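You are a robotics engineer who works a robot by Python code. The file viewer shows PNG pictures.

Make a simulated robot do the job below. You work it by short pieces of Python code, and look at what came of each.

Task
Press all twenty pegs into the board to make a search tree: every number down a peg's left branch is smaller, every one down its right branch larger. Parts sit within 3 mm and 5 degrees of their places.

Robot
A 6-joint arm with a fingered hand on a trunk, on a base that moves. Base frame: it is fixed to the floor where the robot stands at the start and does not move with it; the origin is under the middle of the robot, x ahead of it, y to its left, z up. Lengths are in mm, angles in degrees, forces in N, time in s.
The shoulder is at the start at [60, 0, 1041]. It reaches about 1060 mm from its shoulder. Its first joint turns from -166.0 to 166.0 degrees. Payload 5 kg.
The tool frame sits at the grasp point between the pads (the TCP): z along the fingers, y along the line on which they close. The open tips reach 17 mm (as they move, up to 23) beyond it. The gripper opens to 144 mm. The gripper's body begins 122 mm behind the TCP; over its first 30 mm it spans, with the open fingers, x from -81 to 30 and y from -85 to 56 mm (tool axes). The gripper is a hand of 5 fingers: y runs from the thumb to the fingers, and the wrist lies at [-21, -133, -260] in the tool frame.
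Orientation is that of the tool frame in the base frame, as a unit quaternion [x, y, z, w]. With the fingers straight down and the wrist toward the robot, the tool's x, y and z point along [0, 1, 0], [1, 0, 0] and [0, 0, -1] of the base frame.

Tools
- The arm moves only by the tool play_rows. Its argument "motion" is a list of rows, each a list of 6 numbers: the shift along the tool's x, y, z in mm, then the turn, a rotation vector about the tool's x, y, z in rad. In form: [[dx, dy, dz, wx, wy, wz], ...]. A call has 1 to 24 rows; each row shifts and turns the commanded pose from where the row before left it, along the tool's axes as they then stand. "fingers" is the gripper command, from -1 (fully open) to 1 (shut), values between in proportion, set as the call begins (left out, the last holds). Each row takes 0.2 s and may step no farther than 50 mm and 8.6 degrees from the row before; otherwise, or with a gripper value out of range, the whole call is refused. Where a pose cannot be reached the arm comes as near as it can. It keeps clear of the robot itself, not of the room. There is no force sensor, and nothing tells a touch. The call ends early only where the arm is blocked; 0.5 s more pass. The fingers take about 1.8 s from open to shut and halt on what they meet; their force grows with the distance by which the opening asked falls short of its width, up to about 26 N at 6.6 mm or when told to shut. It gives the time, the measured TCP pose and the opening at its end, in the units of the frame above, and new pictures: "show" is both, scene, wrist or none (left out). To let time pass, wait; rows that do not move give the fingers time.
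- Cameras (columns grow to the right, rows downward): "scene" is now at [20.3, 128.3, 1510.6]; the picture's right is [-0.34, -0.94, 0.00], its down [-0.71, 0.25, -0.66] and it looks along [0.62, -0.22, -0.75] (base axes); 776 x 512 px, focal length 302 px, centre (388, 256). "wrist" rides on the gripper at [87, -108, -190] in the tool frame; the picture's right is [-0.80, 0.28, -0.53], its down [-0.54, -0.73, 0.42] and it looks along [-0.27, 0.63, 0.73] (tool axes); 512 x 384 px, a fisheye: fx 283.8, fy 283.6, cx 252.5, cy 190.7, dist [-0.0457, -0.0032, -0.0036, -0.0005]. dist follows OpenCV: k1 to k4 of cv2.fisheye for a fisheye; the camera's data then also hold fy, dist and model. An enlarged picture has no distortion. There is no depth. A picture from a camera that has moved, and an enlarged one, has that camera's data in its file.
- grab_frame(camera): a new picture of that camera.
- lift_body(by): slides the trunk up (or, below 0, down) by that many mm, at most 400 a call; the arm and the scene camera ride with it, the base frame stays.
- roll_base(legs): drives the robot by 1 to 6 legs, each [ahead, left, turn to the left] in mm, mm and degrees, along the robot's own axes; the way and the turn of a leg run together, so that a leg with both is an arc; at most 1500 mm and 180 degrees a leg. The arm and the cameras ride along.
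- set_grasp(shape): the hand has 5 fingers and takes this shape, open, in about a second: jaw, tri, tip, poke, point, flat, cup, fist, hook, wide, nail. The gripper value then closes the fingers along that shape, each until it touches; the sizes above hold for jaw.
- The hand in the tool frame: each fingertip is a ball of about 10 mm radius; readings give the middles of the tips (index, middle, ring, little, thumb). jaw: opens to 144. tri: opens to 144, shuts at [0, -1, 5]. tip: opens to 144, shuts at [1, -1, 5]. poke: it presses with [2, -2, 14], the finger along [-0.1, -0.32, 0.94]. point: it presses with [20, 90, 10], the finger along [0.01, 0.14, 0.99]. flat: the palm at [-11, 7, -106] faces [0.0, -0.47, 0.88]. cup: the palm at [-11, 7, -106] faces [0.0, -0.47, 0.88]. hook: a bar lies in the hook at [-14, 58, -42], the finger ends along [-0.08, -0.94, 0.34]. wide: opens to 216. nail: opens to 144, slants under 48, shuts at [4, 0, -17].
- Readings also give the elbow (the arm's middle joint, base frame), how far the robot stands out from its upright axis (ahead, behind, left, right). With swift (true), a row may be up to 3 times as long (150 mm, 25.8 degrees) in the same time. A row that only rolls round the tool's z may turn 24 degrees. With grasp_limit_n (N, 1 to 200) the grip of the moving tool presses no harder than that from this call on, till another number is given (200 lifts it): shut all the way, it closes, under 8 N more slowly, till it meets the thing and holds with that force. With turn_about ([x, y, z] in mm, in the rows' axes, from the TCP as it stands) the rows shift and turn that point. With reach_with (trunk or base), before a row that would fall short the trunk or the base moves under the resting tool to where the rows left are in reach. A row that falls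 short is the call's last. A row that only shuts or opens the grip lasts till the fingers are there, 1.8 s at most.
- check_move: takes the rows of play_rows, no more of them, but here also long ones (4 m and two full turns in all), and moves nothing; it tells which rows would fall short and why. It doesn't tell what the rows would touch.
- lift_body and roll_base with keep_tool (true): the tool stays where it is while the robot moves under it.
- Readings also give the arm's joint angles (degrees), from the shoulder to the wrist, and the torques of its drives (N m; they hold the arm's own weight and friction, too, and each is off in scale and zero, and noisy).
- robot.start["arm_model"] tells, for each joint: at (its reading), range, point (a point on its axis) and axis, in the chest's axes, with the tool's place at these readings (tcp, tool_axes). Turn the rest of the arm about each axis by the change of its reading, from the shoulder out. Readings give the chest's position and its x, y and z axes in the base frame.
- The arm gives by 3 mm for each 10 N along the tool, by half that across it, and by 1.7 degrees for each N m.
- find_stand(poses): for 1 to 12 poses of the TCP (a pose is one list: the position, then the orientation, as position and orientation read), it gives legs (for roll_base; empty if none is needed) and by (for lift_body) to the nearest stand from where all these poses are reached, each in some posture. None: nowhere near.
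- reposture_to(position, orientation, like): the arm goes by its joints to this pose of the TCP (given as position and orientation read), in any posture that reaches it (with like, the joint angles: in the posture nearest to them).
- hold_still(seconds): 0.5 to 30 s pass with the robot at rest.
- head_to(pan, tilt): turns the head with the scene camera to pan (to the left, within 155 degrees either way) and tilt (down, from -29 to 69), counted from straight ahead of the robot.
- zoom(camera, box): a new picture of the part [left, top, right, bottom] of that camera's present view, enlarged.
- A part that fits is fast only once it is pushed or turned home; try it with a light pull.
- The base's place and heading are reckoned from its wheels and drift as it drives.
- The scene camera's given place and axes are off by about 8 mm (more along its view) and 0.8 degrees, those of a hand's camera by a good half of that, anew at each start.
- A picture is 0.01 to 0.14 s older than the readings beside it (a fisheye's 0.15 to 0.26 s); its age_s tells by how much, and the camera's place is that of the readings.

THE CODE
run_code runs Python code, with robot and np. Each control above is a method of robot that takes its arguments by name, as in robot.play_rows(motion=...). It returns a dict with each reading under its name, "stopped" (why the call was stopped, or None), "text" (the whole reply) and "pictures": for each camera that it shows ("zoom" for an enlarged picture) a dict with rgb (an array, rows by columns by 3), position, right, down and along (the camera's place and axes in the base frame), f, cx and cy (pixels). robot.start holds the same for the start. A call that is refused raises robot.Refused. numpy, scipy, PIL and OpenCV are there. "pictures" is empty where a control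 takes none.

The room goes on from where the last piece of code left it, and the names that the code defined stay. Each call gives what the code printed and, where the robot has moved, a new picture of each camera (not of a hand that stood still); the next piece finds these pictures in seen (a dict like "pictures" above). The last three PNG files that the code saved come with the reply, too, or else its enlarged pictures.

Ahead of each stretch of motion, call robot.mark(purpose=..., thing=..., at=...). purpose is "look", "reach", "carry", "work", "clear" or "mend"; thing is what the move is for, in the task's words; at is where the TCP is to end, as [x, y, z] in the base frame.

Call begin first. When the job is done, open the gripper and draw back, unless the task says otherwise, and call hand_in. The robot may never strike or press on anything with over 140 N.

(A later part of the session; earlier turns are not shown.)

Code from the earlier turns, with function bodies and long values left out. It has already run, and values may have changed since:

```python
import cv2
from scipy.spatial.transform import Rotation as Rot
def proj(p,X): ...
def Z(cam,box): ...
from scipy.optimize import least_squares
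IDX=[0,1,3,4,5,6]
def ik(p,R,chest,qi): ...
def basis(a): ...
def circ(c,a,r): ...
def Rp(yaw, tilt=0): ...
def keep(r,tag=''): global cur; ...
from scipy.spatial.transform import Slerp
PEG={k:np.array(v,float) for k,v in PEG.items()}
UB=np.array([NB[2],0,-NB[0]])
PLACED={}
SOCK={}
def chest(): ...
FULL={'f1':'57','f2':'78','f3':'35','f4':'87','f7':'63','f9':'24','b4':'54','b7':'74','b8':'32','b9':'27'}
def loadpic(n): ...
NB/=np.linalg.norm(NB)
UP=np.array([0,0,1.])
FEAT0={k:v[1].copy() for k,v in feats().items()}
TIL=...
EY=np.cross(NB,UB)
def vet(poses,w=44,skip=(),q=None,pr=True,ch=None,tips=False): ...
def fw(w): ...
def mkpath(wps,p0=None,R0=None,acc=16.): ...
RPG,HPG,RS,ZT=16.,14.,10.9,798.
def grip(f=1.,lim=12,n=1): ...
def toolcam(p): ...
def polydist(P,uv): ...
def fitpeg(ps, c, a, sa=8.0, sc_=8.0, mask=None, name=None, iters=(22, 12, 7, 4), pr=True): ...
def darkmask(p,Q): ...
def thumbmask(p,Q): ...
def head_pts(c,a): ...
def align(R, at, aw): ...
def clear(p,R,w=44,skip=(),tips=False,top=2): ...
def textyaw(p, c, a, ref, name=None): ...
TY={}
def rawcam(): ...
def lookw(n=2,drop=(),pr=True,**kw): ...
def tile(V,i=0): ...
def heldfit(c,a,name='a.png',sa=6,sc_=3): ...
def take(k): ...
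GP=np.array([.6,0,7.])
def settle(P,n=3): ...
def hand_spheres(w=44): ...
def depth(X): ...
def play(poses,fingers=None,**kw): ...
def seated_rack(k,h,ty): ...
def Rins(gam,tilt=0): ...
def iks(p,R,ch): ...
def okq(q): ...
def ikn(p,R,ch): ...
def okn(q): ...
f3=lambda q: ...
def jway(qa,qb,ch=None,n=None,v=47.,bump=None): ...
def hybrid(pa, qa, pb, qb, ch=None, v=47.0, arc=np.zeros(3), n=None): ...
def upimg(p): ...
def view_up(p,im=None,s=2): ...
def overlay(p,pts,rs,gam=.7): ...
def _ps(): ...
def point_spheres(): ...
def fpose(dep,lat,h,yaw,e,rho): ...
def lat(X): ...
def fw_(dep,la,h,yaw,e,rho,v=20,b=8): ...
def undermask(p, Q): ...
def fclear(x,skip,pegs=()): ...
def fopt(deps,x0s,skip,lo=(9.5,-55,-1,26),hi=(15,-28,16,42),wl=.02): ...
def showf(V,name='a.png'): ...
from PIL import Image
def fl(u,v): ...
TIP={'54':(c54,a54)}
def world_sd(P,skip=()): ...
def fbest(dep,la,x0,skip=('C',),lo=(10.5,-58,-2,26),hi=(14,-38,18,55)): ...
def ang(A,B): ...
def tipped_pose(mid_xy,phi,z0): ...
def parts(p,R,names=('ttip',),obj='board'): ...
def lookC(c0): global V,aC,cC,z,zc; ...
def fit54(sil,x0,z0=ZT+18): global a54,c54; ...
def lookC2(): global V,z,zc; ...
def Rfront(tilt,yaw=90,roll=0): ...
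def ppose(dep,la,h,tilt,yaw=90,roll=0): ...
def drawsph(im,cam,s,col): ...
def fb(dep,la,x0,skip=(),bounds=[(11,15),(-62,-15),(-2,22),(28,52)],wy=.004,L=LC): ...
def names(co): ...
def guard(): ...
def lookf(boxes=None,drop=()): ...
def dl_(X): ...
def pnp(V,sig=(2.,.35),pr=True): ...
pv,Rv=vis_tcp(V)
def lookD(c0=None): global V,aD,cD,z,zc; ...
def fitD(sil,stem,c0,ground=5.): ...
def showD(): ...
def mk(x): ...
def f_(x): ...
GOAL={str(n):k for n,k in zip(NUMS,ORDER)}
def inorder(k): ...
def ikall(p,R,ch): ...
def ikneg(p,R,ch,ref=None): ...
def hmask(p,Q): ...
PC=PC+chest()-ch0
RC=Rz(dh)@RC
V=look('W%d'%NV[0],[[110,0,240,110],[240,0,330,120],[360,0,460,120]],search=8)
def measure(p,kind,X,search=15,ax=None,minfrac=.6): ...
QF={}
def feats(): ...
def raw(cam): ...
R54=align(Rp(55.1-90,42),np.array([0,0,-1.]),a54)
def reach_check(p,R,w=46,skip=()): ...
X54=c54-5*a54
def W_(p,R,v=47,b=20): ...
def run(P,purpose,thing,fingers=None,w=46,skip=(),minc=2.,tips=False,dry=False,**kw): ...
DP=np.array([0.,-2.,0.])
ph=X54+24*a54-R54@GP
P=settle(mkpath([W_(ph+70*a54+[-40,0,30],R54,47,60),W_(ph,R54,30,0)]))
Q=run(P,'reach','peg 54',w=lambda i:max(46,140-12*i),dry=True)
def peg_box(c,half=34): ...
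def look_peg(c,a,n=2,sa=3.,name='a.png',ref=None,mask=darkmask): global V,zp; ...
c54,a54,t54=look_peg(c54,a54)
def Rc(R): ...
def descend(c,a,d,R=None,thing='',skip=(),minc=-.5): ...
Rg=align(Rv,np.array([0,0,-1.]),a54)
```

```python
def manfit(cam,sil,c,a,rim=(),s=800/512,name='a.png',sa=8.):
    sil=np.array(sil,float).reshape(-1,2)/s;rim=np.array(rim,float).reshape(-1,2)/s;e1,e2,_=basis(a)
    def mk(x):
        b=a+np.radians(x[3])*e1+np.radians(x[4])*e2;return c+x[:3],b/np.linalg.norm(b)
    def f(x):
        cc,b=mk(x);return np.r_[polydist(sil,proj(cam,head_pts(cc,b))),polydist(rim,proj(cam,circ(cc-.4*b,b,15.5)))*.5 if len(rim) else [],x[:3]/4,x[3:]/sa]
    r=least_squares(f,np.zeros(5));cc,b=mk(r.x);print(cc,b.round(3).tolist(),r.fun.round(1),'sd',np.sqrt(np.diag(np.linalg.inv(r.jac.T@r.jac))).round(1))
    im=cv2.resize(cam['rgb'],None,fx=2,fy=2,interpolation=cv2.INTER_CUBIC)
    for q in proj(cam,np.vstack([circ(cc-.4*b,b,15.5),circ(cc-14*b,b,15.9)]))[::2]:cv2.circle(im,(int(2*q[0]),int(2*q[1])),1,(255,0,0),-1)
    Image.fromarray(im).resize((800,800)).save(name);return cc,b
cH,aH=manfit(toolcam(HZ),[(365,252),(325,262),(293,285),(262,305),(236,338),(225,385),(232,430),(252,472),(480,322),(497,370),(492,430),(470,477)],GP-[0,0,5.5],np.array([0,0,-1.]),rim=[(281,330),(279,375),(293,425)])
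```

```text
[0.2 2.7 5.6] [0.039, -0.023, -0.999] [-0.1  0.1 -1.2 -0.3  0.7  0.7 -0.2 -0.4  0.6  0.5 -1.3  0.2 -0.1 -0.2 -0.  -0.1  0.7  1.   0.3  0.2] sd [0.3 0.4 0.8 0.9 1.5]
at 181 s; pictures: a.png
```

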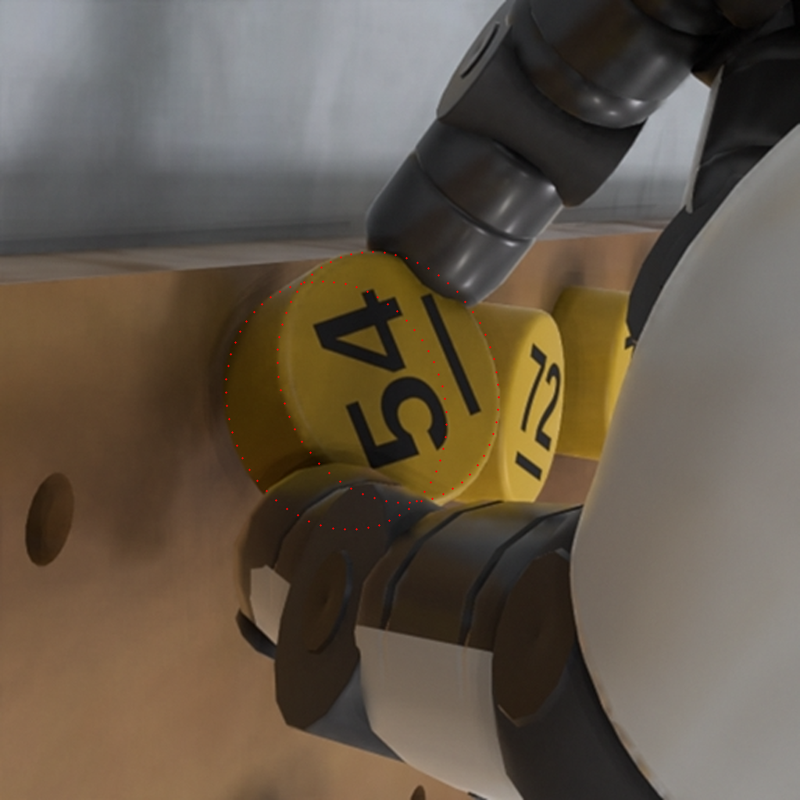

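```python
HELD=[False];_hsB=hand_spheres
def hand_spheres(w=44):
    S,nm=_hsB(w)
    if HELD[0]:
        ex=[[*(cH-7*aH+9*(np.cos(t)*np.array([1,0,0])+np.sin(t)*np.array([0,1,0]))),8.] for t in np.arange(8)*np.pi/4]+[[*(cH-22*aH),4.]]
        return np.vstack([S,ex]),list(nm)+['peg']*9
    return S,nm
def ins_pose(k,gam,gap):
    R=align(Rins(gam),aH,NB);return SOCK[k]+NB*(26+gap)-R@cH,R
cH=np.array([1.5,.6,2.3]);aH=np.array([.02,0,-1.]);aH/=np.linalg.norm(aH);HELD[0]=True
pI,RI=ins_pose('RLL',-134,7)
P=settle(mkpath([(PC+[-3,0,32],RC,22,18),W_(pI+NB*45+[0,0,0],RI,47,35),W_(pI,RI,22,0)]))
Q=run(P,'carry','peg 54',w=32,dry=True);print(Q[::2][:,IDX].round())
r=run(P,'carry','peg 54',w=32)
def idxmask(p,Q):
    n=np.stack([(Q[:,0]-p['cx'])/p['f'],(Q[:,1]-p['cy'])/p['f']],1)
    return np.array([cv2.pointPolygonTest(INDEX,(float(x),float(y)),False)>=0 for x,y in n])
INDEX=np.array([[(u*512/800-HZ['cx'])/HZ['f'],(v*512/800-HZ['cy'])/HZ['f']] for u,v in[(350,215),(358,258),(400,275),(440,310),(480,322),(560,230),(470,100)]],np.float32)
def bothmask(p,Q):return thumbmask(p,Q)|idxmask(p,Q)
def look_ins(k,name='a.png',n=3,sa=3.,sc_=1.5):
    global cH,aH,V,zh
    V=lookw(n,first=((200,200,305,305),));zh=toolcam(loadpic(TIL[V['name']][0]))
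    cH,aH=fitpeg(zh,cH,aH,mask=bothmask,name=name,sa=sa,sc_=sc_,iters=(14,8,4))
    B=np.array([EY,UB,NB]);tip=B@(pv+Rv@(cH-26.05*aH)-SOCK[k]);face=B@(pv+Rv@cH-SOCK[k]);aw=B@(Rv@aH)
    print('stem tip (left,up,out)',tip.round(2).tolist(),'face',face.round(2).tolist(),'lean',np.degrees(aw[:2]).round(1).tolist(),'torq',np.array(cur['joint torques'])[IDX].round(1))
    return tip,face,aw
tip,face,aw=look_ins('RLL')
```

```text
24 rows; ik err 0.0 max dq [ 2.  3.  3.  4.  3. 10.] min|J6| 36 end [ -6.  29. 111. 123. -36.  38.] 
   clear [(7.0, 'sRLL', 'peg', 20), (15.3, 'rack', 'peg', 0), (21.0, 'board', 'peg', 20), (23.8, 'sLRRL', 'iPIP', 0)]
[[-24.  53.  88. 145. -81. -75.]
 [-23.  49.  90. 146. -82. -75.]
 [-21.  45.  93. 148. -79. -66.]
 [-18.  40.  96. 148. -74. -55.]
 [-15.  36. 100. 148. -68. -45.]
 [-12.  32. 104. 147. -62. -33.]
 [-10.  28. 108. 145. -55. -21.]
 [ -8.  25. 112. 141. -48.  -6.]
 [ -7.  23. 115. 134. -42.  11.]
 [ -7.  22. 118. 126. -37.  31.]
 [ -6.  27. 113. 123. -36.  38.]
 [ -6.  29. 111. 123. -36.  38.]
 [ -6.  29. 111. 123. -36.  38.]]
24 rows; ik err 0.0 max dq [ 2.  3.  3.  4.  3. 10.] min|J6| 36 end [ -6.  29. 111. 123. -36.  38.] 
   clear [(7.0, 'sRLL', 'peg', 20), (15.3, 'rack', 'peg', 0), (21.0, 'board', 'peg', 20), (23.8, 'sLRRL', 'iPIP', 0)]
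t 186.2 pos [617.2 -54.5 954.3] err [-0.6 -0.7  2.7] ang 0.47 open 29.2 q [ -6.  29. 110. 124. -36.  36.] chest z 1164.6
pnp 14 rms 0.32 [1.4, 1.91, 1.76, -0.35, 0.09, -0.04] sd [0.34, 0.24, 0.19, 0.04, 0.04, 0.04]
vis [617.9 -55.4 955. ] DP [ 0.1 -1.6  3.5] dR [-0.26, 0.58, 0.14] ['hf8', 'hb10', 'hf10', 'p24', 'p27', 'p45', 'sRLR', 'sRLRR', 'sRR', 'sRRR', 'sRRRL', 'sRRRR', 'sRL', 'sR']
peg face [1.3 0.8 2.2] mid [1.3 0.4 9.2] axis [-0.012, 0.047, -0.999] n 64 rms 0.19 sd [0.13, 0.18, 0.32, 0.46, 0.71]
stem tip (left,up,out) [0.6, 4.53, 6.29] face [0.3, 3.35, 32.31] lean [-0.7, -2.6] torq [  0.3 -28.2 -11.5  -1.2  -0.9  -0.2]
at 186 s; pictures: scene, wrist, a.png
```

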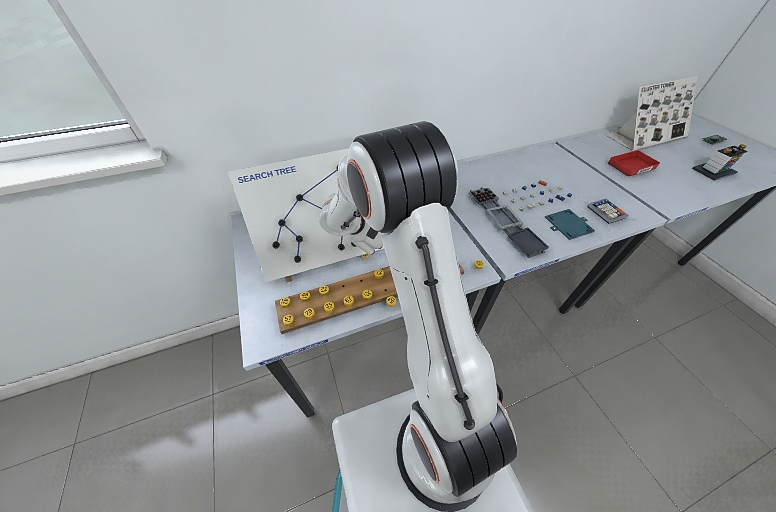

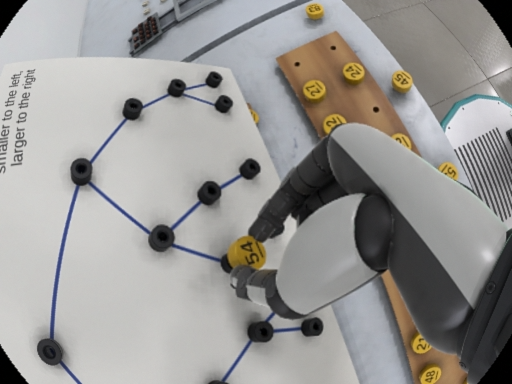

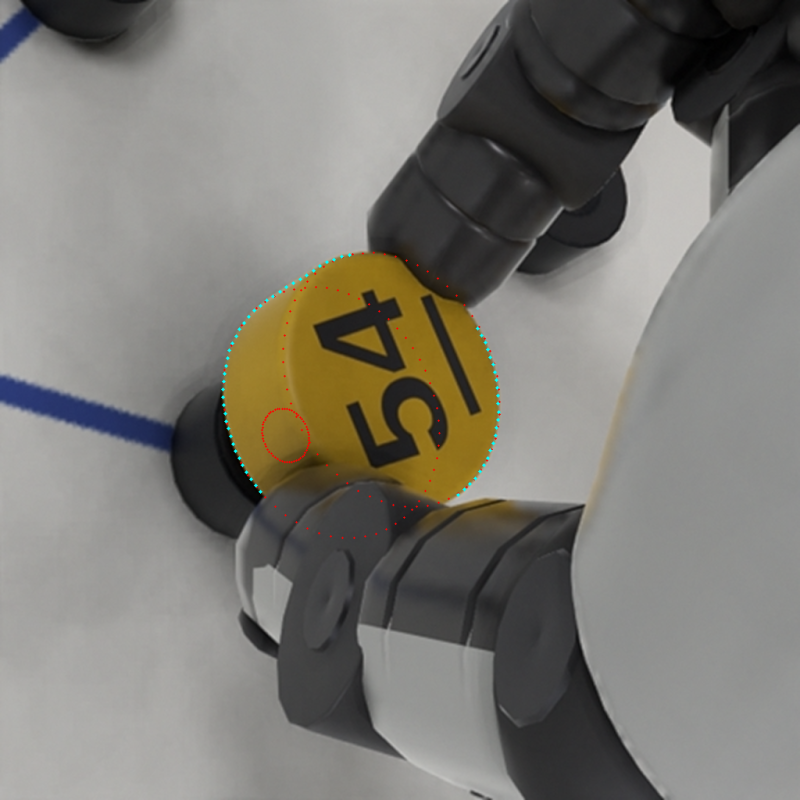

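```python
def ins_path(k,outs,trust=.7,v=5.):
    a=Rv@aH;a=a*trust+(Rv@np.array([0,0,-1.]))*(1-trust) if False else a
    at=aH*trust+np.array([0,0,-1.])*(1-trust);at/=np.linalg.norm(at)
    R=align(Rv,at,NB);tipT=cH-7*aH-19.05*at
    return [(SOCK[k]+NB*o-R@tipT-DP,Rc(R)) for o in outs]
PI=ins_path('RLL',[4.5,2.5,0,-2.5,-5.5])
r=run(settle(PI,3),'work','peg 54',w=32,skip=['RLL'])
tip,face,aw=look_ins('RLL')
```

```text
8 rows; ik err 0.0 max dq [0. 1. 1. 3. 1. 3.] min|J6| 36 end [ -6.  32. 108. 128. -38.  33.] 
   clear [(8.6, 'board', 'peg', 4), (29.4, 'sRLLR', 'tip', 4), (37.0, 'sLRR', 'tip', 4)]
t 187.9 pos [623.8 -55.2 943.7] err [-1.7 -1.3  1.6] ang 0.31 open 29.0 q [ -6.  31. 108. 127. -38.  32.] chest z 1164.6
pnp 15 rms 0.36 [1.68, -1.71, 1.32, 0.06, 0.01, -0.02] sd [0.31, 0.22, 0.18, 0.04, 0.04, 0.03]
vis [624.5 -55.6 945.2] DP [-1.  -1.7  3.1] dR [0.02, 0.14, 0.22] ['sRLR', 'sRLRR', 'sRR', 'sRRR', 'sRRRL', 'sRRRR', 'hf8', 'hb10', 'hf10', 'p24', 'p27', 'p45', 'p83', 'sRL', 'sR']
peg face [1.2 0.7 2. ] mid [1.5 0.3 9. ] axis [-0.033, 0.055, -0.998] n 64 rms 0.19 sd [0.13, 0.18, 0.32, 0.45, 0.67]
stem tip (left,up,out) [0.09, 0.15, -4.57] face [0.03, -0.92, 21.45] lean [-0.1, -2.4] torq [ -0.  -26.8 -11.5  -1.2  -0.9  -0.2]
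at 188 s; pictures: scene, wrist, a.png
```

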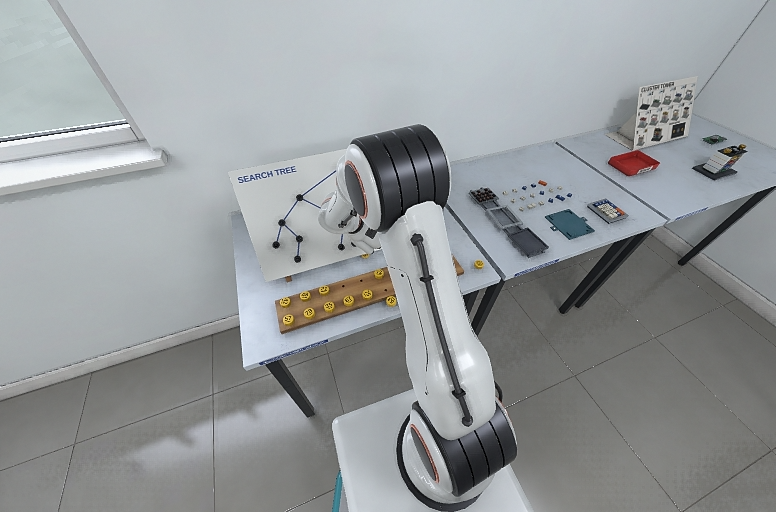

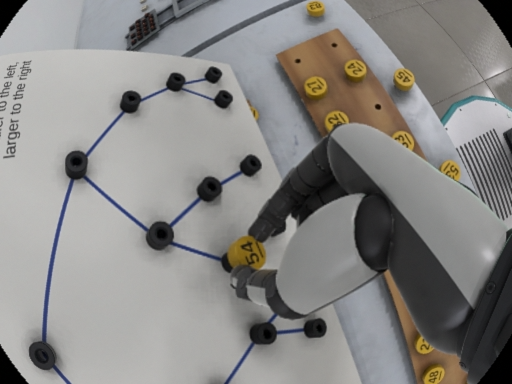

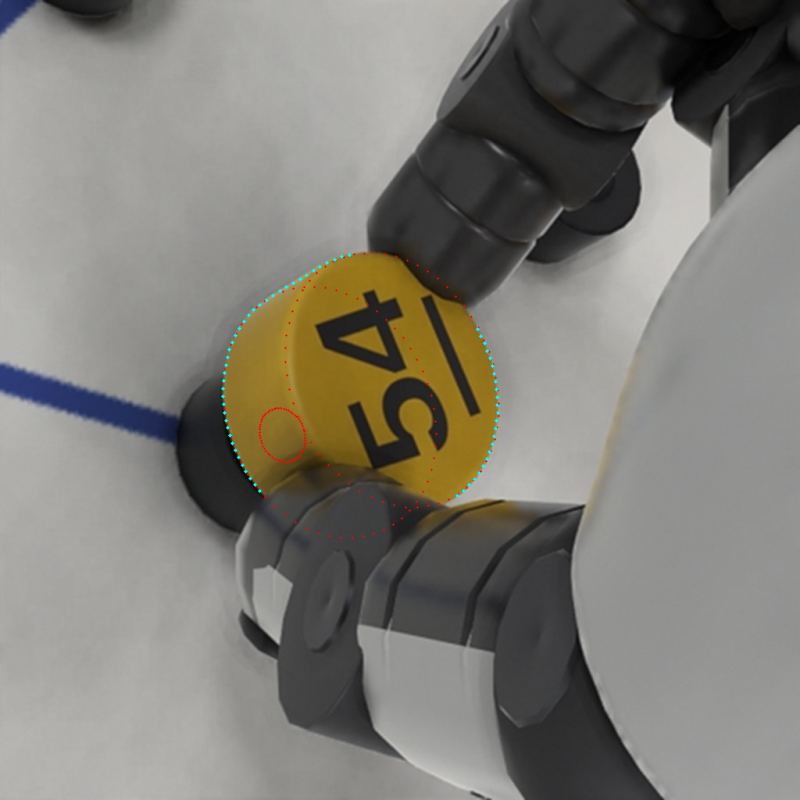

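```python
p0=PC+UB*.8
PI=[(p0-NB*d,RC) for d in(3,6,8.5,10.5,11.5)]
r=run(settle(PI,3),'work','peg 54',w=32,skip=['RLL'],minc=-1)
tip,face,aw=look_ins('RLL');print(cur['fingertips'][0],cur['fingertips'][4],'DP along NB',DP@NB)
```

```text
8 rows; ik err 0.0 max dq [0. 1. 1. 0. 0. 0.] min|J6| 38 end [ -6.  33. 106. 128. -38.  32.] 
   clear [(-2.0, 'board', 'peg', 4), (22.7, 'sRLLR', 'iDIP', 4), (34.8, 'sLRR', 'tip', 4)]
Traceback (most recent call last):
  File "code167", line 3, in <module>
    r=run(settle(PI,3),'work','peg 54',w=32,skip=['RLL'],minc=-1)
  File "code161", line 6, in run
    if E>1 or Wc[0][0]<minc or dq>22:raise RuntimeError('vet failed E %.1f dq %.0f'%(E,dq))
                                     ^^^^^^^^^^^^^^^^^^^^^^^^^^^^^^^^^^^^^^^^^^^^^^^^^^^^^^
RuntimeError: vet failed E 0.0 dq 1
at 188 s; pictures: none, as the robot has not moved
```

```python
HELD[0]=False
r=run(settle(PI,3),'work','peg 54',w=32,skip=['RLL'],minc=1)
tip,face,aw=look_ins('RLL');print(cur['fingertips'][0],cur['fingertips'][4],'DP along NB',DP@NB)
```

```text
8 rows; ik err 0.0 max dq [0. 1. 1. 0. 0. 0.] min|J6| 38 end [ -6.  33. 106. 128. -38.  32.] 
   clear [(6.1, 'board', 'tip', 4), (22.7, 'sRLLR', 'iDIP', 4), (34.8, 'sLRR', 'tip', 4)]
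t 189.6 pos [631.1 -55.  941. ] err [-4.2 -1.4  4.9] ang 0.30 open 29.3 q [ -6.  33. 106. 128. -38.  32.] chest z 1163.4
pnp 14 rms 0.31 [1.68, -1.06, 0.43, 0.04, -0.05, 0.02] sd [0.31, 0.21, 0.18, 0.04, 0.04, 0.03]
vis [631.7 -55.7 941.3] DP [-3.6 -2.2  5.1] dR [-0.11, 0.21, 0.18] ['sRLR', 'sRR', 'sRRR', 'sRRRL', 'sRRRR', 'hf8', 'hb10', 'hf10', 'p24', 'p27', 'p45', 'p83', 'sRL', 'sR']
peg face [0.8 0.5 1.1] mid [0.9 0.2 8.1] axis [-0.016, 0.042, -0.999] n 65 rms 0.21 sd [0.13, 0.18, 0.32, 0.46, 0.68]
stem tip (left,up,out) [0.08, 0.3, -11.83] face [0.0, -0.19, 14.21] lean [-0.2, -1.1] torq [ -0.2 -25.7 -12.3  -1.4   0.   -0.4]
[0.5, 23.3, 4.2] [-1.0, -23.0, 2.3] DP along NB 5.9835221203994
at 190 s; pictures: scene, wrist, a.png
```

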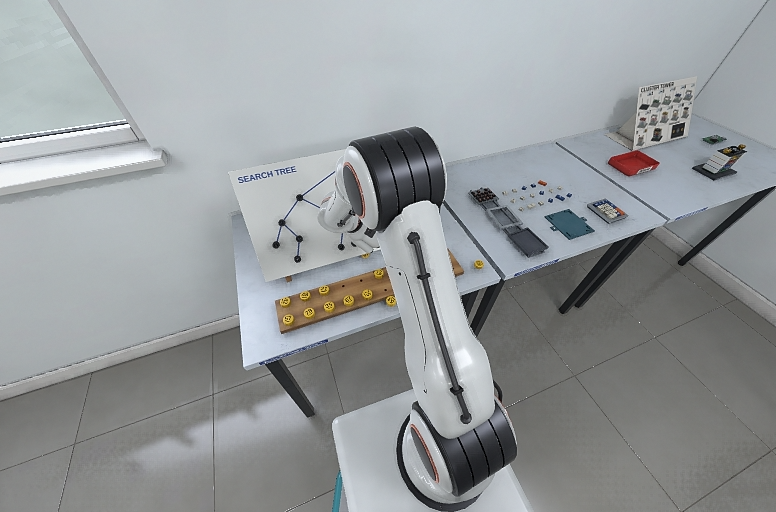

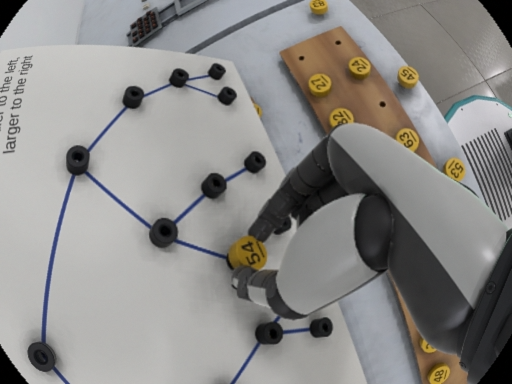

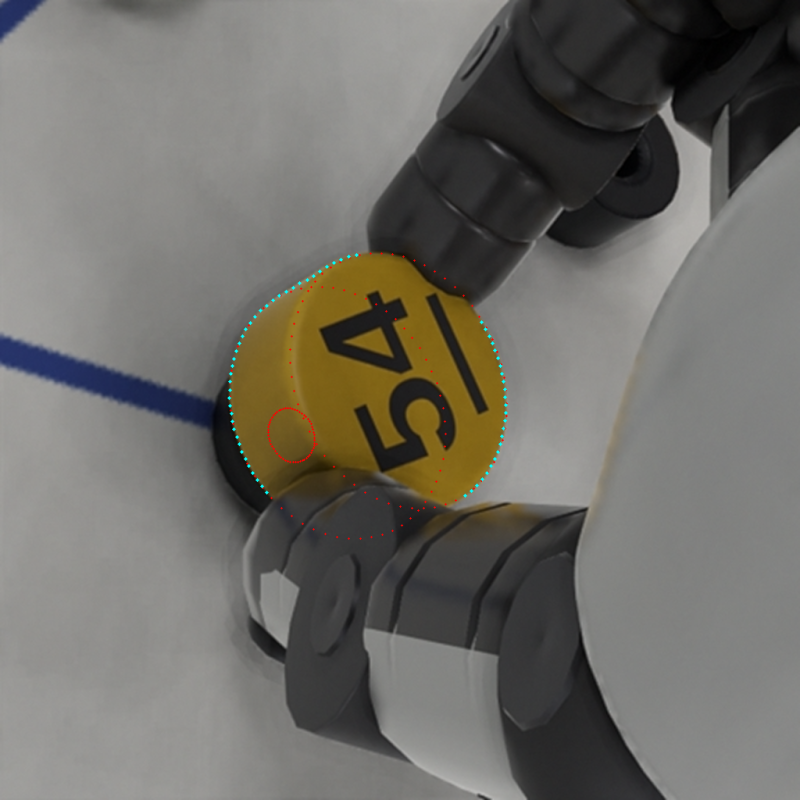

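```python
p0=PC.copy()
r=run(settle([(p0+NB*3.5,RC),(p0+NB*6.3,RC)],3),'work','peg 54',w=32,skip=['RLL'],minc=1)
tip,face,aw=look_ins('RLL');print(cur['fingertips'][0],cur['fingertips'][4],'DP along NB',DP@NB)
```

```text
5 rows; ik err 0.0 max dq [0. 1. 1. 0. 0. 0.] min|J6| 38 end [ -6.  32. 107. 128. -38.  32.] 
   clear [(13.0, 'board', 'tip', 0), (27.7, 'sRLLR', 'iDIP', 0), (36.3, 'sLRR', 'tip', 0)]
t 190.7 pos [630.1 -54.2 941.7] err [-0.1 -0.5  1.9] ang 0.49 open 29.1 q [ -6.  32. 107. 128. -38.  32.] chest z 1164.2
pnp 14 rms 0.33 [1.76, -1.06, 1.3, 0.05, -0.11, -0.01] sd [0.32, 0.21, 0.18, 0.04, 0.04, 0.03]
vis [631.  -55.7 941.7] DP [ 0.8 -2.   1.9] dR [-0.06, 0.24, 0.21] ['sRLR', 'sRR', 'sRRR', 'sRRRL', 'sRRRR', 'hf8', 'hb10', 'hf10', 'p24', 'p27', 'p45', 'p83', 'sRL', 'sR']
peg face [1.  0.4 1.9] mid [1.1 0.1 8.9] axis [-0.015, 0.041, -0.999] n 65 rms 0.19 sd [0.13, 0.18, 0.32, 0.46, 0.68]
stem tip (left,up,out) [0.07, 0.34, -11.79] face [-0.03, -0.09, 14.26] lean [-0.2, -0.9] torq [ -0.1 -27.7 -11.4  -1.1  -0.8  -0.2]
[0.5, 23.3, 4.2] [0.3, -24.3, 2.6] DP along NB 0.5310082396707584
at 191 s; pictures: scene, wrist, a.png
```

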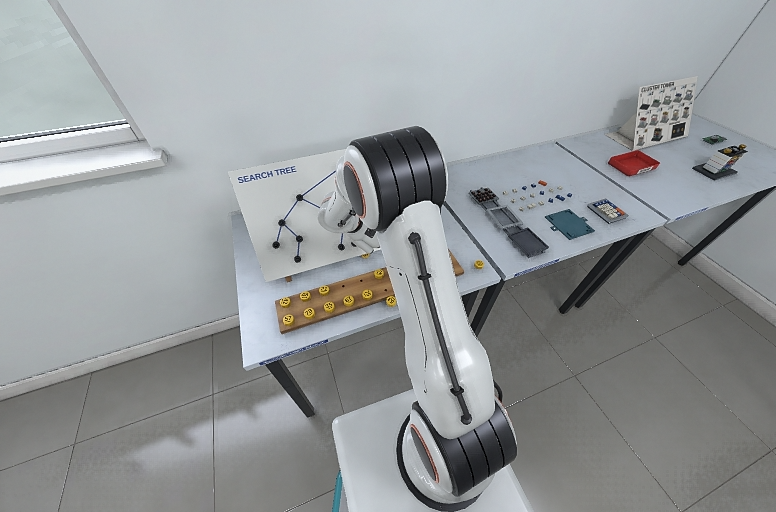

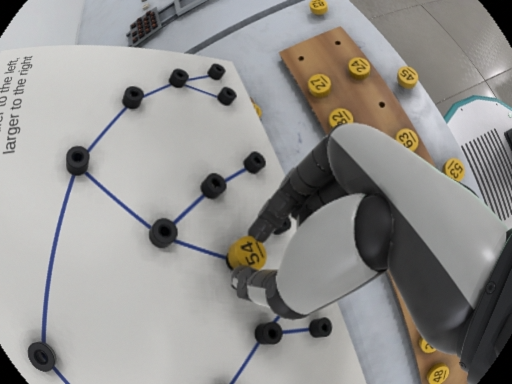

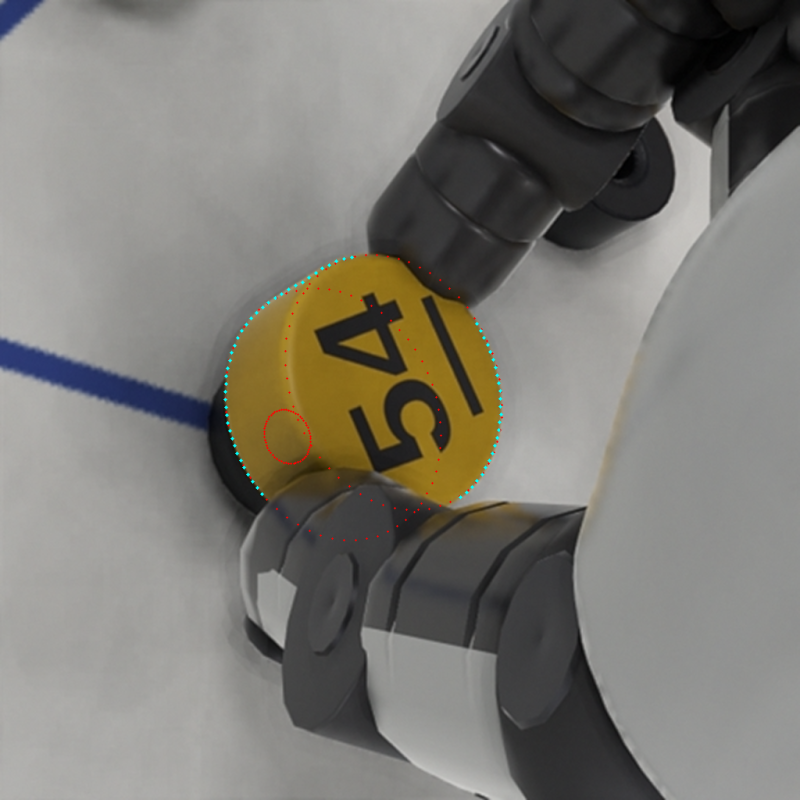

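```python
r=run(settle([(PC+NB*2.6,RC)],3),'work','peg 54',w=32,skip=['RLL'],minc=1)
tip,face,aw=look_ins('RLL');print('DP along NB',DP@NB,'axis bias',(aH-Rv.T@NB).round(3).tolist())
```

```text
4 rows; ik err 0.0 max dq [0. 0. 0. 0. 0. 1.] min|J6| 38 end [ -6.  32. 107. 128. -38.  33.] 
   clear [(12.9, 'board', 'tip', 0), (27.6, 'sRLLR', 'iDIP', 0), (36.3, 'sLRR', 'tip', 0)]
t 191.6 pos [629.5 -54.5 942.6] err [ 1.4 -0.7  1.4] ang 0.30 open 28.8 q [ -6.  32. 107. 128. -38.  32.] chest z 1164.4
pnp 14 rms 0.31 [1.23, -0.4, 1.6, -0.03, -0.05, -0.03] sd [0.32, 0.21, 0.18, 0.04, 0.04, 0.03]
vis [630.5 -56.  942.4] DP [ 2.5 -2.2  1.2] dR [0.03, 0.27, 0.22] ['sRLR', 'sRR', 'sRRR', 'sRRRL', 'sRRRR', 'hf8', 'hb10', 'hf10', 'p24', 'p27', 'p45', 'p83', 'sRL', 'sR']
peg face [0.9 0.6 2.6] mid [0.9 0.3 9.6] axis [0.0, 0.048, -0.999] n 65 rms 0.18 sd [0.13, 0.18, 0.31, 0.46, 0.7]
stem tip (left,up,out) [0.16, 0.31, -11.68] face [-0.37, 0.04, 14.36] lean [-1.2, -0.6] torq [  0.7 -30.1 -11.4  -1.1  -1.4  -0.2]
DP along NB -1.2908721495062763 axis bias [0.007, 0.022, 0.001]
at 192 s; pictures: scene, wrist, a.png
```

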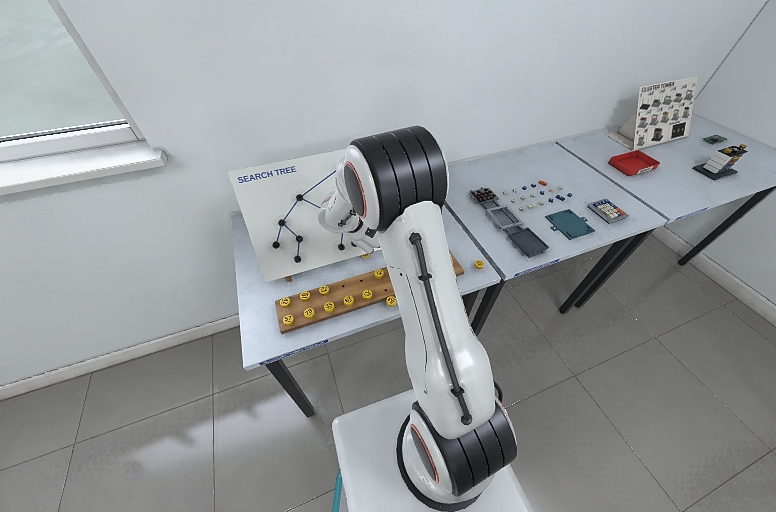

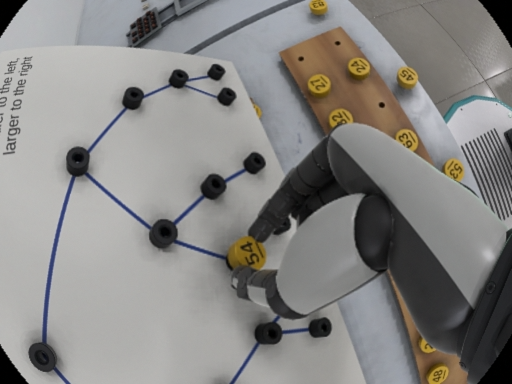

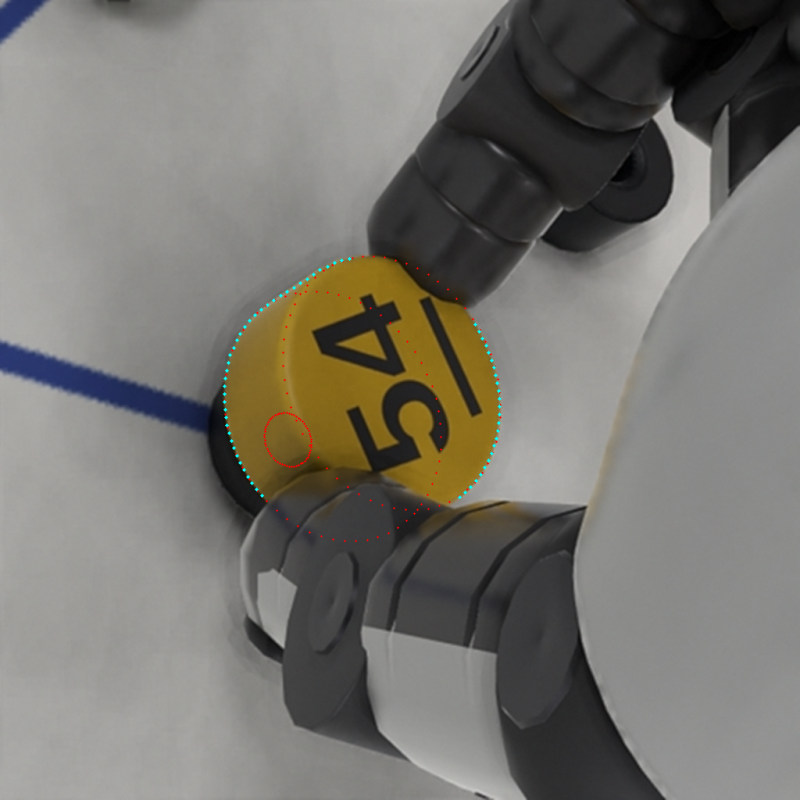

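```python
def placed(num):
    k=GOAL[num];PLACED[k]=num;QF[k]=SOCK[k]+NB*14.1;FEAT0['q'+k]=QF[k].copy();HELD[0]=False
WO=43
def pick_d(k):return 1.8 if k in FULL.values() else 6.
def choose(k,gams=range(-90,76,15),q=None,pr=True,ty=None):
    q=np.array(cur['joint angles'],float) if q is None else q;out=[];ty=TY[k] if ty is None else ty;h=HELD[0];HELD[0]=False
    for gam in gams:
        R=Rp(ty+gam,0);p=PEG[k]-[0,0,pick_d(k)]-R@GP;qa=ikneg(p,R,chest());ca=clear(p,R,WO,[k],top=1)[0]
        R=Rins(gam);p=SOCK[GOAL[k]]+NB*(14-pick_d(k)-2)-R@GP;qb=ikneg(p,R,chest());cb=min([c for c in clear(p,R,WO,[GOAL[k]],top=3) if c[1]!='board' or c[2] not in('tip','nail')])
        if qa is None or qb is None:continue
        cost=np.abs(qa-q).max()+np.abs(qb-qa).max()+.3*(np.abs(qa-q).sum()+np.abs(qb-qa).sum())+6*max(0,26+qa[5])+6*max(0,26+qb[5])+12*max(0,9-ca[0])+12*max(0,9-cb[0])+8*max(0,np.abs(np.r_[qa[4:],qb[4:]]).max()-150)+.5*abs(gam)
        out.append((cost,gam,ca,cb,qa[4:].round().tolist(),qb[4:].round().tolist()))
    HELD[0]=h;out.sort(key=lambda o:o[0])
    if pr:
        for o in out[:3]:print(k,round(o[0]),*o[1:])
    return out[0][1]
placed('54');print(FULL,PLACED)
for k in('72','75','63','53','87','45'):choose(k)
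```

```text
{'f1': '57', 'f2': '78', 'f3': '35', 'f4': '87', 'f7': '63', 'f9': '24', 'b7': '74', 'b8': '32', 'b9': '27', 'f5': '75', 'b3': '21', 'b1': '42', 'b2': '48', 'b6': '72'} {'RLL': '54'}
72 292 -30 (9.8, 'rack', 'idx') (29.2, 'sRLLR', 'tip') [100.0, -32.0, -41.0] [29.0, -90.0, 50.0]
72 293 -45 (9.8, 'rack', 'idx') (28.7, 'sRLLR', 'tip') [120.0, -42.0, -40.0] [40.0, -83.0, 56.0]
72 299 -15 (10.3, 'rack', 'idx') (24.3, 'sRLRR', 'tip') [73.0, -22.0, -36.0] [17.0, -94.0, 43.0]
75 316 0 (8.6, '87', 'tip') (58.9, 'sRR', 'tip') [126.0, -47.0, -28.0] [-8.0, -73.0, 35.0]
75 324 15 (9.3, 'rack', 'idx') (52.1, 'sRR', 'tip') [106.0, -38.0, -29.0] [-21.0, -74.0, 31.0]
75 327 30 (9.3, 'rack', 'idx') (47.2, 'sRR', 'tip') [82.0, -31.0, -26.0] [-35.0, -74.0, 28.0]
63 249 -90 (9.9, 'rack', 'idx') (35.6, 'sRLL', 'tip') [133.0, -51.0, -29.0] [81.0, -49.0, 43.0]
63 262 -75 (9.9, 'rack', 'idx') (27.6, 'sRLL', 'tip') [116.0, -42.0, -32.0] [67.0, -57.0, 47.0]
63 266 -45 (9.9, 'rack', 'idx') (15.6, 'sRLL', 'thumb') [66.0, -25.0, -24.0] [44.0, -74.0, 47.0]
53 561 0 (9.1, 'rack', 'thumb') (92.8, 'sLR', 'tIP') [-128.0, -76.0, 50.0] [9.0, -64.0, 23.0]
53 570 -15 (14.9, 'rack', 'thumb') (88.7, 'sLR', 'tIP') [-123.0, -69.0, 52.0] [24.0, -63.0, 25.0]
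53 580 -30 (9.5, 'rack', 'idx') (89.4, 'sLR', 'tIP') [-116.0, -61.0, 53.0] [40.0, -61.0, 26.0]
87 294 -45 (9.8, 'rack', 'idx') (19.9, 'sRRRL', 'tip') [70.0, -27.0, -23.0] [17.0, -75.0, 58.0]
87 304 -75 (9.8, 'rack', 'idx') (33.7, 'sRRRL', 'tip') [118.0, -43.0, -30.0] [35.0, -55.0, 63.0]
87 305 -60 (9.8, 'rack', 'idx') (26.1, 'sRRRL', 'tip') [96.0, -35.0, -29.0] [26.0, -66.0, 61.0]
45 272 -90 (16.9, 'rack', 'iDIP') (9.2, 'sRLL', 'iDIP') [92.0, -35.0, -24.0] [91.0, -60.0, 53.0]
45 289 -75 (9.5, '24', 'iDIP') (9.4, 'sRLL', 'iDIP') [64.0, -29.0, -17.0] [81.0, -69.0, 54.0]
45 383 -60 (4.4, 'rack', 'idx') (17.0, 'sRLL', 'iDIP') [31.0, -25.0, -5.0] [72.0, -77.0, 54.0]
at 192 s; pictures: none, as the robot has not moved
```

```python
DPP=[np.array([-1.5,-2.,1.])];DPI=[np.array([-.5,-1.7,3.2])];GAM={}
def to_pick(k,gam=None,release=True,n=2):
    global DP,cP,aP,tP
    gam=choose(k,pr=False) if gam is None else gam;GAM[k]=gam
    R=Rp(TY[k]+gam,0);ph=PEG[k]+[0,0,24-pick_d(k)]-R@GP;DP=DPP[0].copy()
    W=[(PC+NB*34,RC,30,22),W_(ph+[0,0,40],R,47,30),W_(ph,R,25,0)] if release else [W_(ph+[0,0,40],R,47,30),W_(ph,R,25,0)]
    P=settle(mkpath(W))
    if release:
        cur_s=[s for s in PLACED][-1]
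        run(P,'reach','peg '+k,w=WO,dry=True,skip=[cur_s],minc=5)
        robot.mark(purpose='clear',thing='peg '+PLACED[cur_s],at=(PC+NB*34).round(1).tolist())
        keep(robot.play_rows(motion=[[0,0,0,0,0,0]],fingers=fw(WO)));print('open',cur['opening'])
        robot.mark(purpose='reach',thing='peg '+k,at=P[-1][0].round(1).tolist());play(P)
    else:run(P,'reach','peg '+k,w=WO,fingers=fw(WO),minc=5)
    cP,aP,tP=look_peg(PEG[k],UP,n=n,sa=1.);DPP[0]=DP.copy()
    print('peg moved',(cP-PEG[k]).round(1),'gam',gam)
to_pick('72',-30)
```

```text
19 rows; ik err 0.0 max dq [1. 3. 4. 6. 1. 8.] min|J6| 32 end [ -3.  28. 122. 106. -32. -47.] 
   clear [(15.1, '72', 'tip', 15), (26.9, '74', 'tip', 15), (29.7, 'board', 'tip', 0), (31.6, 'sRLLR', 'tip', 0)]
open 44.8
t 197.1 pos [494.6 -54.5 863. ] err [-0.4 -0.7  2.6] ang 0.30 open 45.2 q [ -4.  28. 121. 107. -32. -50.] chest z 1164.8
pnp 8 rms 0.28 [-0.41, 0.96, -1.08, -0.05, -0.05, -0.19] sd [0.5, 0.21, 0.4, 0.06, 0.1, 0.06]
vis [495.6 -55.2 863.7] DP [ 0.6 -1.4  3.3] dR [-0.02, 0.39, 0.07] ['p72', 'sLRR', 'sLRRR', 'sRLLR', 'qRLL', 'sRLR', 'sRLRR', 'sRR', 'sRRR']
peg face [494.2 -55.8 832.6] mid [494.2 -55.8 825.6] axis [-0.0, -0.004, 1.0] n 91 rms 0.24 sd [0.03, 0.16, 0.26, 0.45, 0.63]
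text vs tool y [ 8.6 29.8 15.4]
peg moved [ 0.3 -0.4  0.4] gam -30
at 197 s; pictures: scene, wrist, a.png
```

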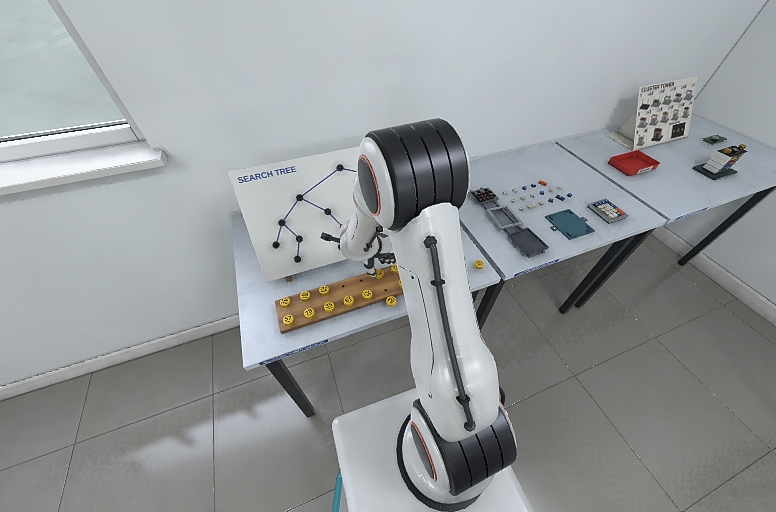

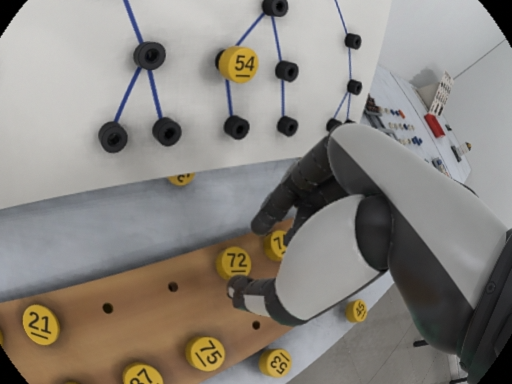

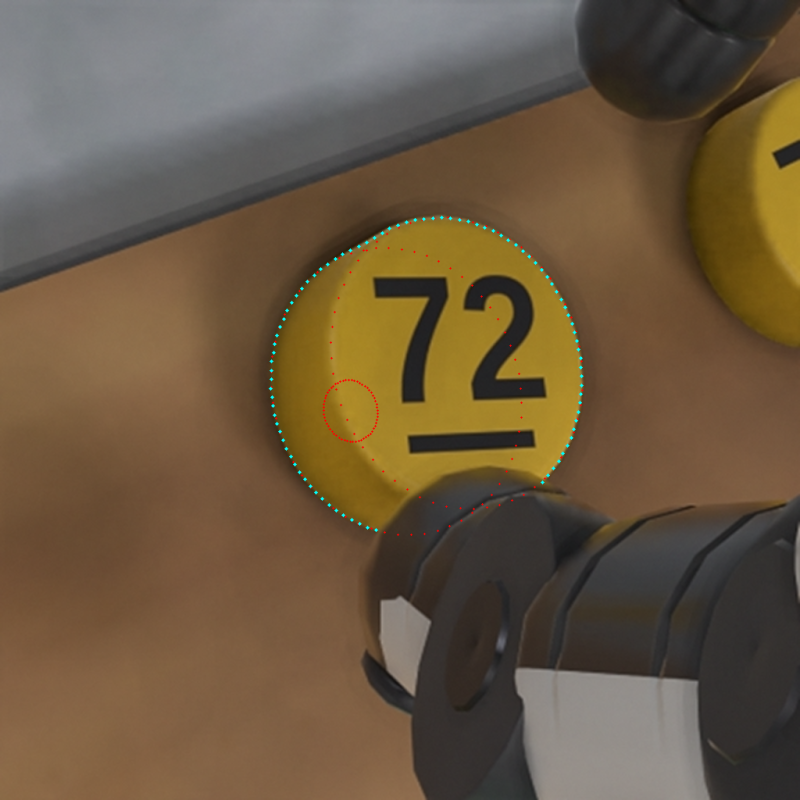

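```python
def descend(c,a,d,R=None,thing='',skip=(),minc=-.5,n=1):
    R=Rv if R is None else R;p=c-d*a-R@GP
    P=settle(mkpath([(p+9*a-DP,Rc(R),10,3),(p-DP,Rc(R),6,0)]),n)
    return run(P,'reach',thing,skip=skip,minc=minc,w=WO+2)
cP[2]=PEG['72'][2];Rg=align(Rv,np.array([0,0,-1.]),UP)
descend(cP,UP,2.0,Rg,'peg 72',['72'],n=3)
V=lookw(2,drop=['p72']);print('GP above rack',(pv+Rv@GP)[2]-ZT-18,'off',(pv+Rv@GP-cP).round(1),cur['fingertips'][0],cur['fingertips'][4])
r=grip(1.,14)
z=Z('wrist',[200,200,305,305]);cH,aH=fitpeg(toolcam(z),(cP-pv)@Rv,UP@Rv,mask=bothmask,name='a.png',sa=3,sc_=1.5,iters=(14,8,4))
```

```text
7 rows; ik err 0.0 max dq [0. 1. 0. 3. 0. 4.] min|J6| 32 end [ -3.  32. 121.  99. -32. -40.] 
   clear [(9.8, 'rack', 'idx', 3), (18.9, '74', 'idx', 3), (27.8, 'table', 'idx', 3), (30.7, '75', 'tip', 2)]
t 198.6 pos [493.4 -55.1 837.4] err [ 0.2 -0.3  3.5] ang 0.58 open 45.2 q [ -3.  32. 121. 100. -32. -41.] chest z 1164.8
pnp 10 rms 0.25 [1.6, -0.68, 0.13, -0.11, -0.0, -0.1] sd [0.34, 0.14, 0.33, 0.04, 0.08, 0.04]
vis [492.9 -56.3 836.9] DP [-0.3 -1.5  2.9] dR [-0.21, 0.44, 0.1] ['sLRR', 'sLRRR', 'sRLLR', 'qRLL', 'sRLR', 'sRLRR', 'sRR', 'sRRR', 'sRRRL', 'sRRRR']
GP above rack 11.766577041394498 off [-0.9 -0.1 -2.3] [-0.1, 32.5, 6.2] [0.7, -33.1, 3.9]
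t 200.3 open 28.7 tips [0.3, 21.6, 4.5] [0.5, -25.2, 3.9] err [ 0.1 -0.3  3.4] None
peg face [ 1.5 -1.2  3.5] mid [ 1.6 -1.1 10.5] axis [-0.012, -0.007, -1.0] n 66 rms 0.21 sd [0.13, 0.19, 0.34, 0.57, 0.74]
at 200 s; pictures: scene, wrist, a.png
```

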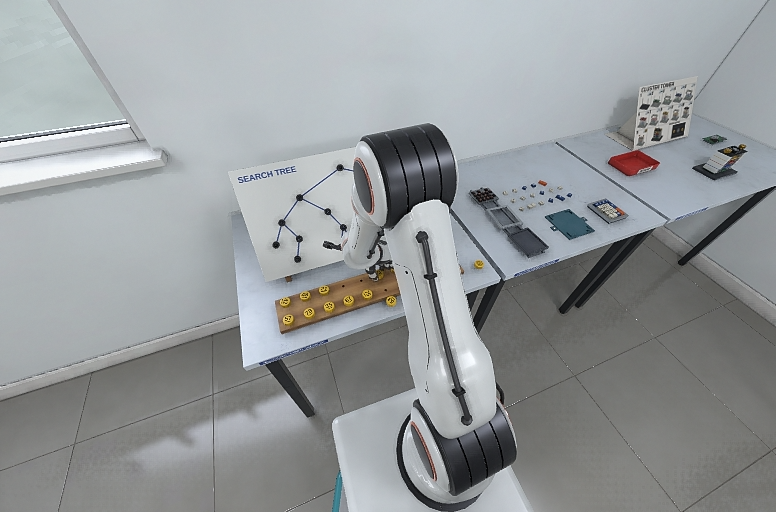

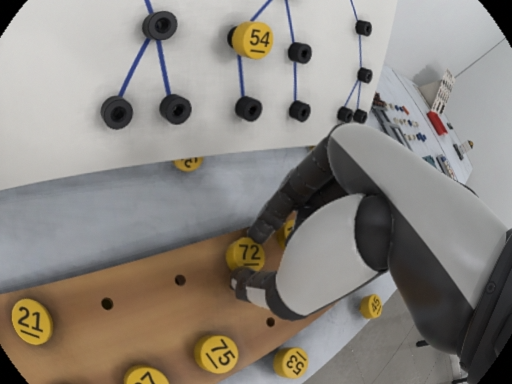

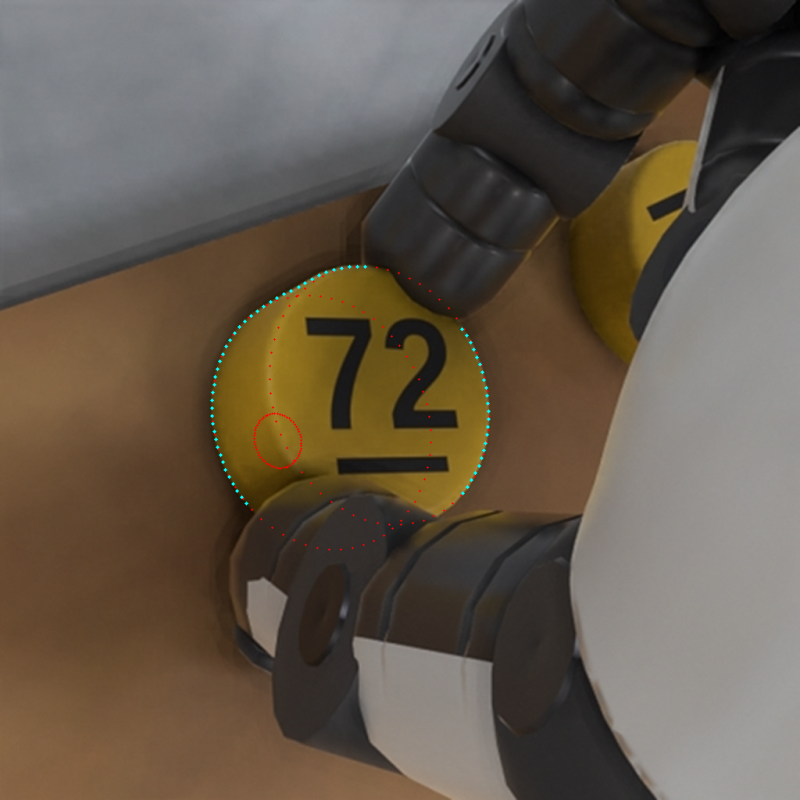

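```python
ABIAS=np.array([.0,.012,0])
def carry(k,gam=None):
    global DP,tip,face,aw,aH
    gam=-tP if gam is None else gam
    take(k);HELD[0]=True;s=GOAL[k];DP=DPI[0].copy()
    R=Rins(gam);pI=SOCK[s]+NB*33-R@cH
    P=settle(mkpath([(PC+[0,0,16],RC,8,2),(PC+[0,0,44],RC,30,18),W_(pI+NB*38,R,47,28),W_(pI,R,22,0)]))
    run(P,'carry','peg '+k,w=32,minc=-20);
    tip,face,aw=look_ins(s);DPI[0]=DP.copy()
P_=None
carry('72')
```

```text
16 rows; ik err 0.0 max dq [ 3.  4.  4. 23. 12. 22.] min|J6| 31 end [ 14.  44. 124.  29. -91.  51.] 
   clear [(-2.7, 'rack', 'peg', 0), (7.0, 'sRLR', 'peg', 12), (15.3, 'table', 'peg', 0), (21.0, 'board', 'peg', 12)]
Traceback (most recent call last):
  File "code174", line 11, in <module>
    carry('72')
    ~~~~~^^^^^^
  File "code174", line 8, in carry
    run(P,'carry','peg '+k,w=32,minc=-20);
    ~~~^^^^^^^^^^^^^^^^^^^^^^^^^^^^^^^^^^
  File "code161", line 6, in run
    if E>1 or Wc[0][0]<minc or dq>22:raise RuntimeError('vet failed E %.1f dq %.0f'%(E,dq))
                                     ^^^^^^^^^^^^^^^^^^^^^^^^^^^^^^^^^^^^^^^^^^^^^^^^^^^^^^
RuntimeError: vet failed E 0.0 dq 23
at 200 s; pictures: none, as the robot has not moved
```

```python
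def retime(P,lim=13.):
    q=np.array(cur['joint angles'],float);Qs=[q]
    for p,R in P:q,e=ik(p+DP,R,chest(),q);Qs.append(q)
    f=np.maximum(1,np.abs(np.diff(Qs,axis=0)).max(1)/lim);f[0]=1
    if f.max()<=1.05:return P
    f=np.maximum(f,np.convolve(np.r_[1,f,1],[.3,.4,.3],'valid'));T=np.r_[0,np.cumsum(f)];n=int(np.ceil(T[-1]));tt=np.minimum(np.arange(1,n+1)*T[-1]/n,T[-1])
    Ps=np.array([PC]+[p for p,R in P]);Rr=Slerp(T,Rot.from_matrix([RC]+[R for p,R in P]))(tt).as_matrix()
    return [(np.array([np.interp(t,T,Ps[:,j]) for j in range(3)]),R) for t,R in zip(tt,Rr)]
def run(P,purpose,thing,fingers=None,w=46,skip=(),minc=2.,tips=False,dry=False,row0=0,**kw):
    guard()
    q=np.array(cur['joint angles'],float)
    for p,R in P[:row0]:q,e=ik(p+DP,R,chest(),q)
    Q,E,Wc=vet([(p+DP,R) for p,R in P[row0:]],w=w,skip=skip,tips=tips,q=q)
    dq=np.abs(np.diff(Q,axis=0)).max()
    if E>1 or Wc[0][0]<minc or dq>19:raise RuntimeError('vet failed E %.1f dq %.0f'%(E,dq))
    if dry:return Q
    robot.mark(purpose=purpose,thing=thing,at=P[-1][0].round(1).tolist())
    return play(P,fingers,**kw)
def carry(k,gam=None):
    global DP,tip,face,aw,aH
    gam=-tP if gam is None else gam
    take(k);HELD[0]=True;s=GOAL[k];DP=DPI[0].copy()
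    R=Rins(gam);pI=SOCK[s]+NB*33-R@cH
    P=settle(retime(mkpath([(PC+[0,0,15],RC,9,2),(PC+[0,0,46],RC,30,18),W_(pI+NB*38,R,47,28),W_(pI,R,22,0)])))
    run(P,'carry','peg '+k,w=32,minc=5,row0=3)
    tip,face,aw=look_ins(s);DPI[0]=DP.copy()
carry('72')
```

```text
15 rows; ik err 0.0 max dq [ 3.  4.  4. 13. 12. 13.] min|J6| 31 end [ 14.  44. 124.  29. -91.  51.] 
   clear [(7.0, 'sRLR', 'peg', 11), (21.0, 'board', 'peg', 11), (39.9, 'rack', 'peg', 0), (40.4, 'sRLRR', 'tip', 11)]
t 204.1 pos [ 619.7 -133.7  951.6] err [ 1.8 -1.2  0.8] ang 0.66 open 28.7 q [ 14.  44. 124.  28. -90.  50.] chest z 1164.8
pnp 8 rms 0.41 [0.11, -0.9, -0.68, 0.06, 0.01, -0.02] sd [0.15, 0.38, 0.42, 0.05, 0.08, 0.08]
vis [ 619.5 -134.2  952.2] DP [ 1.6 -1.7  1.4] dR [0.08, 0.52, 0.33] ['sLRR', 'sLRRR', 'sRLLR', 'qRLL', 'sLR', 'sT', 'sRL', 'sR']
peg face [ 1.1 -0.7  4. ] mid [ 1.1 -0.6 11. ] axis [-0.002, -0.01, -1.0] n 67 rms 0.18 sd [0.12, 0.18, 0.32, 0.55, 0.73]
stem tip (left,up,out) [-0.62, -0.1, 3.74] face [-0.67, -0.12, 29.79] lean [-0.1, -0.0] torq [ -0.2 -28.5  -8.4   0.1  -2.7  -0.2]
at 204 s; pictures: scene, wrist, a.png
```

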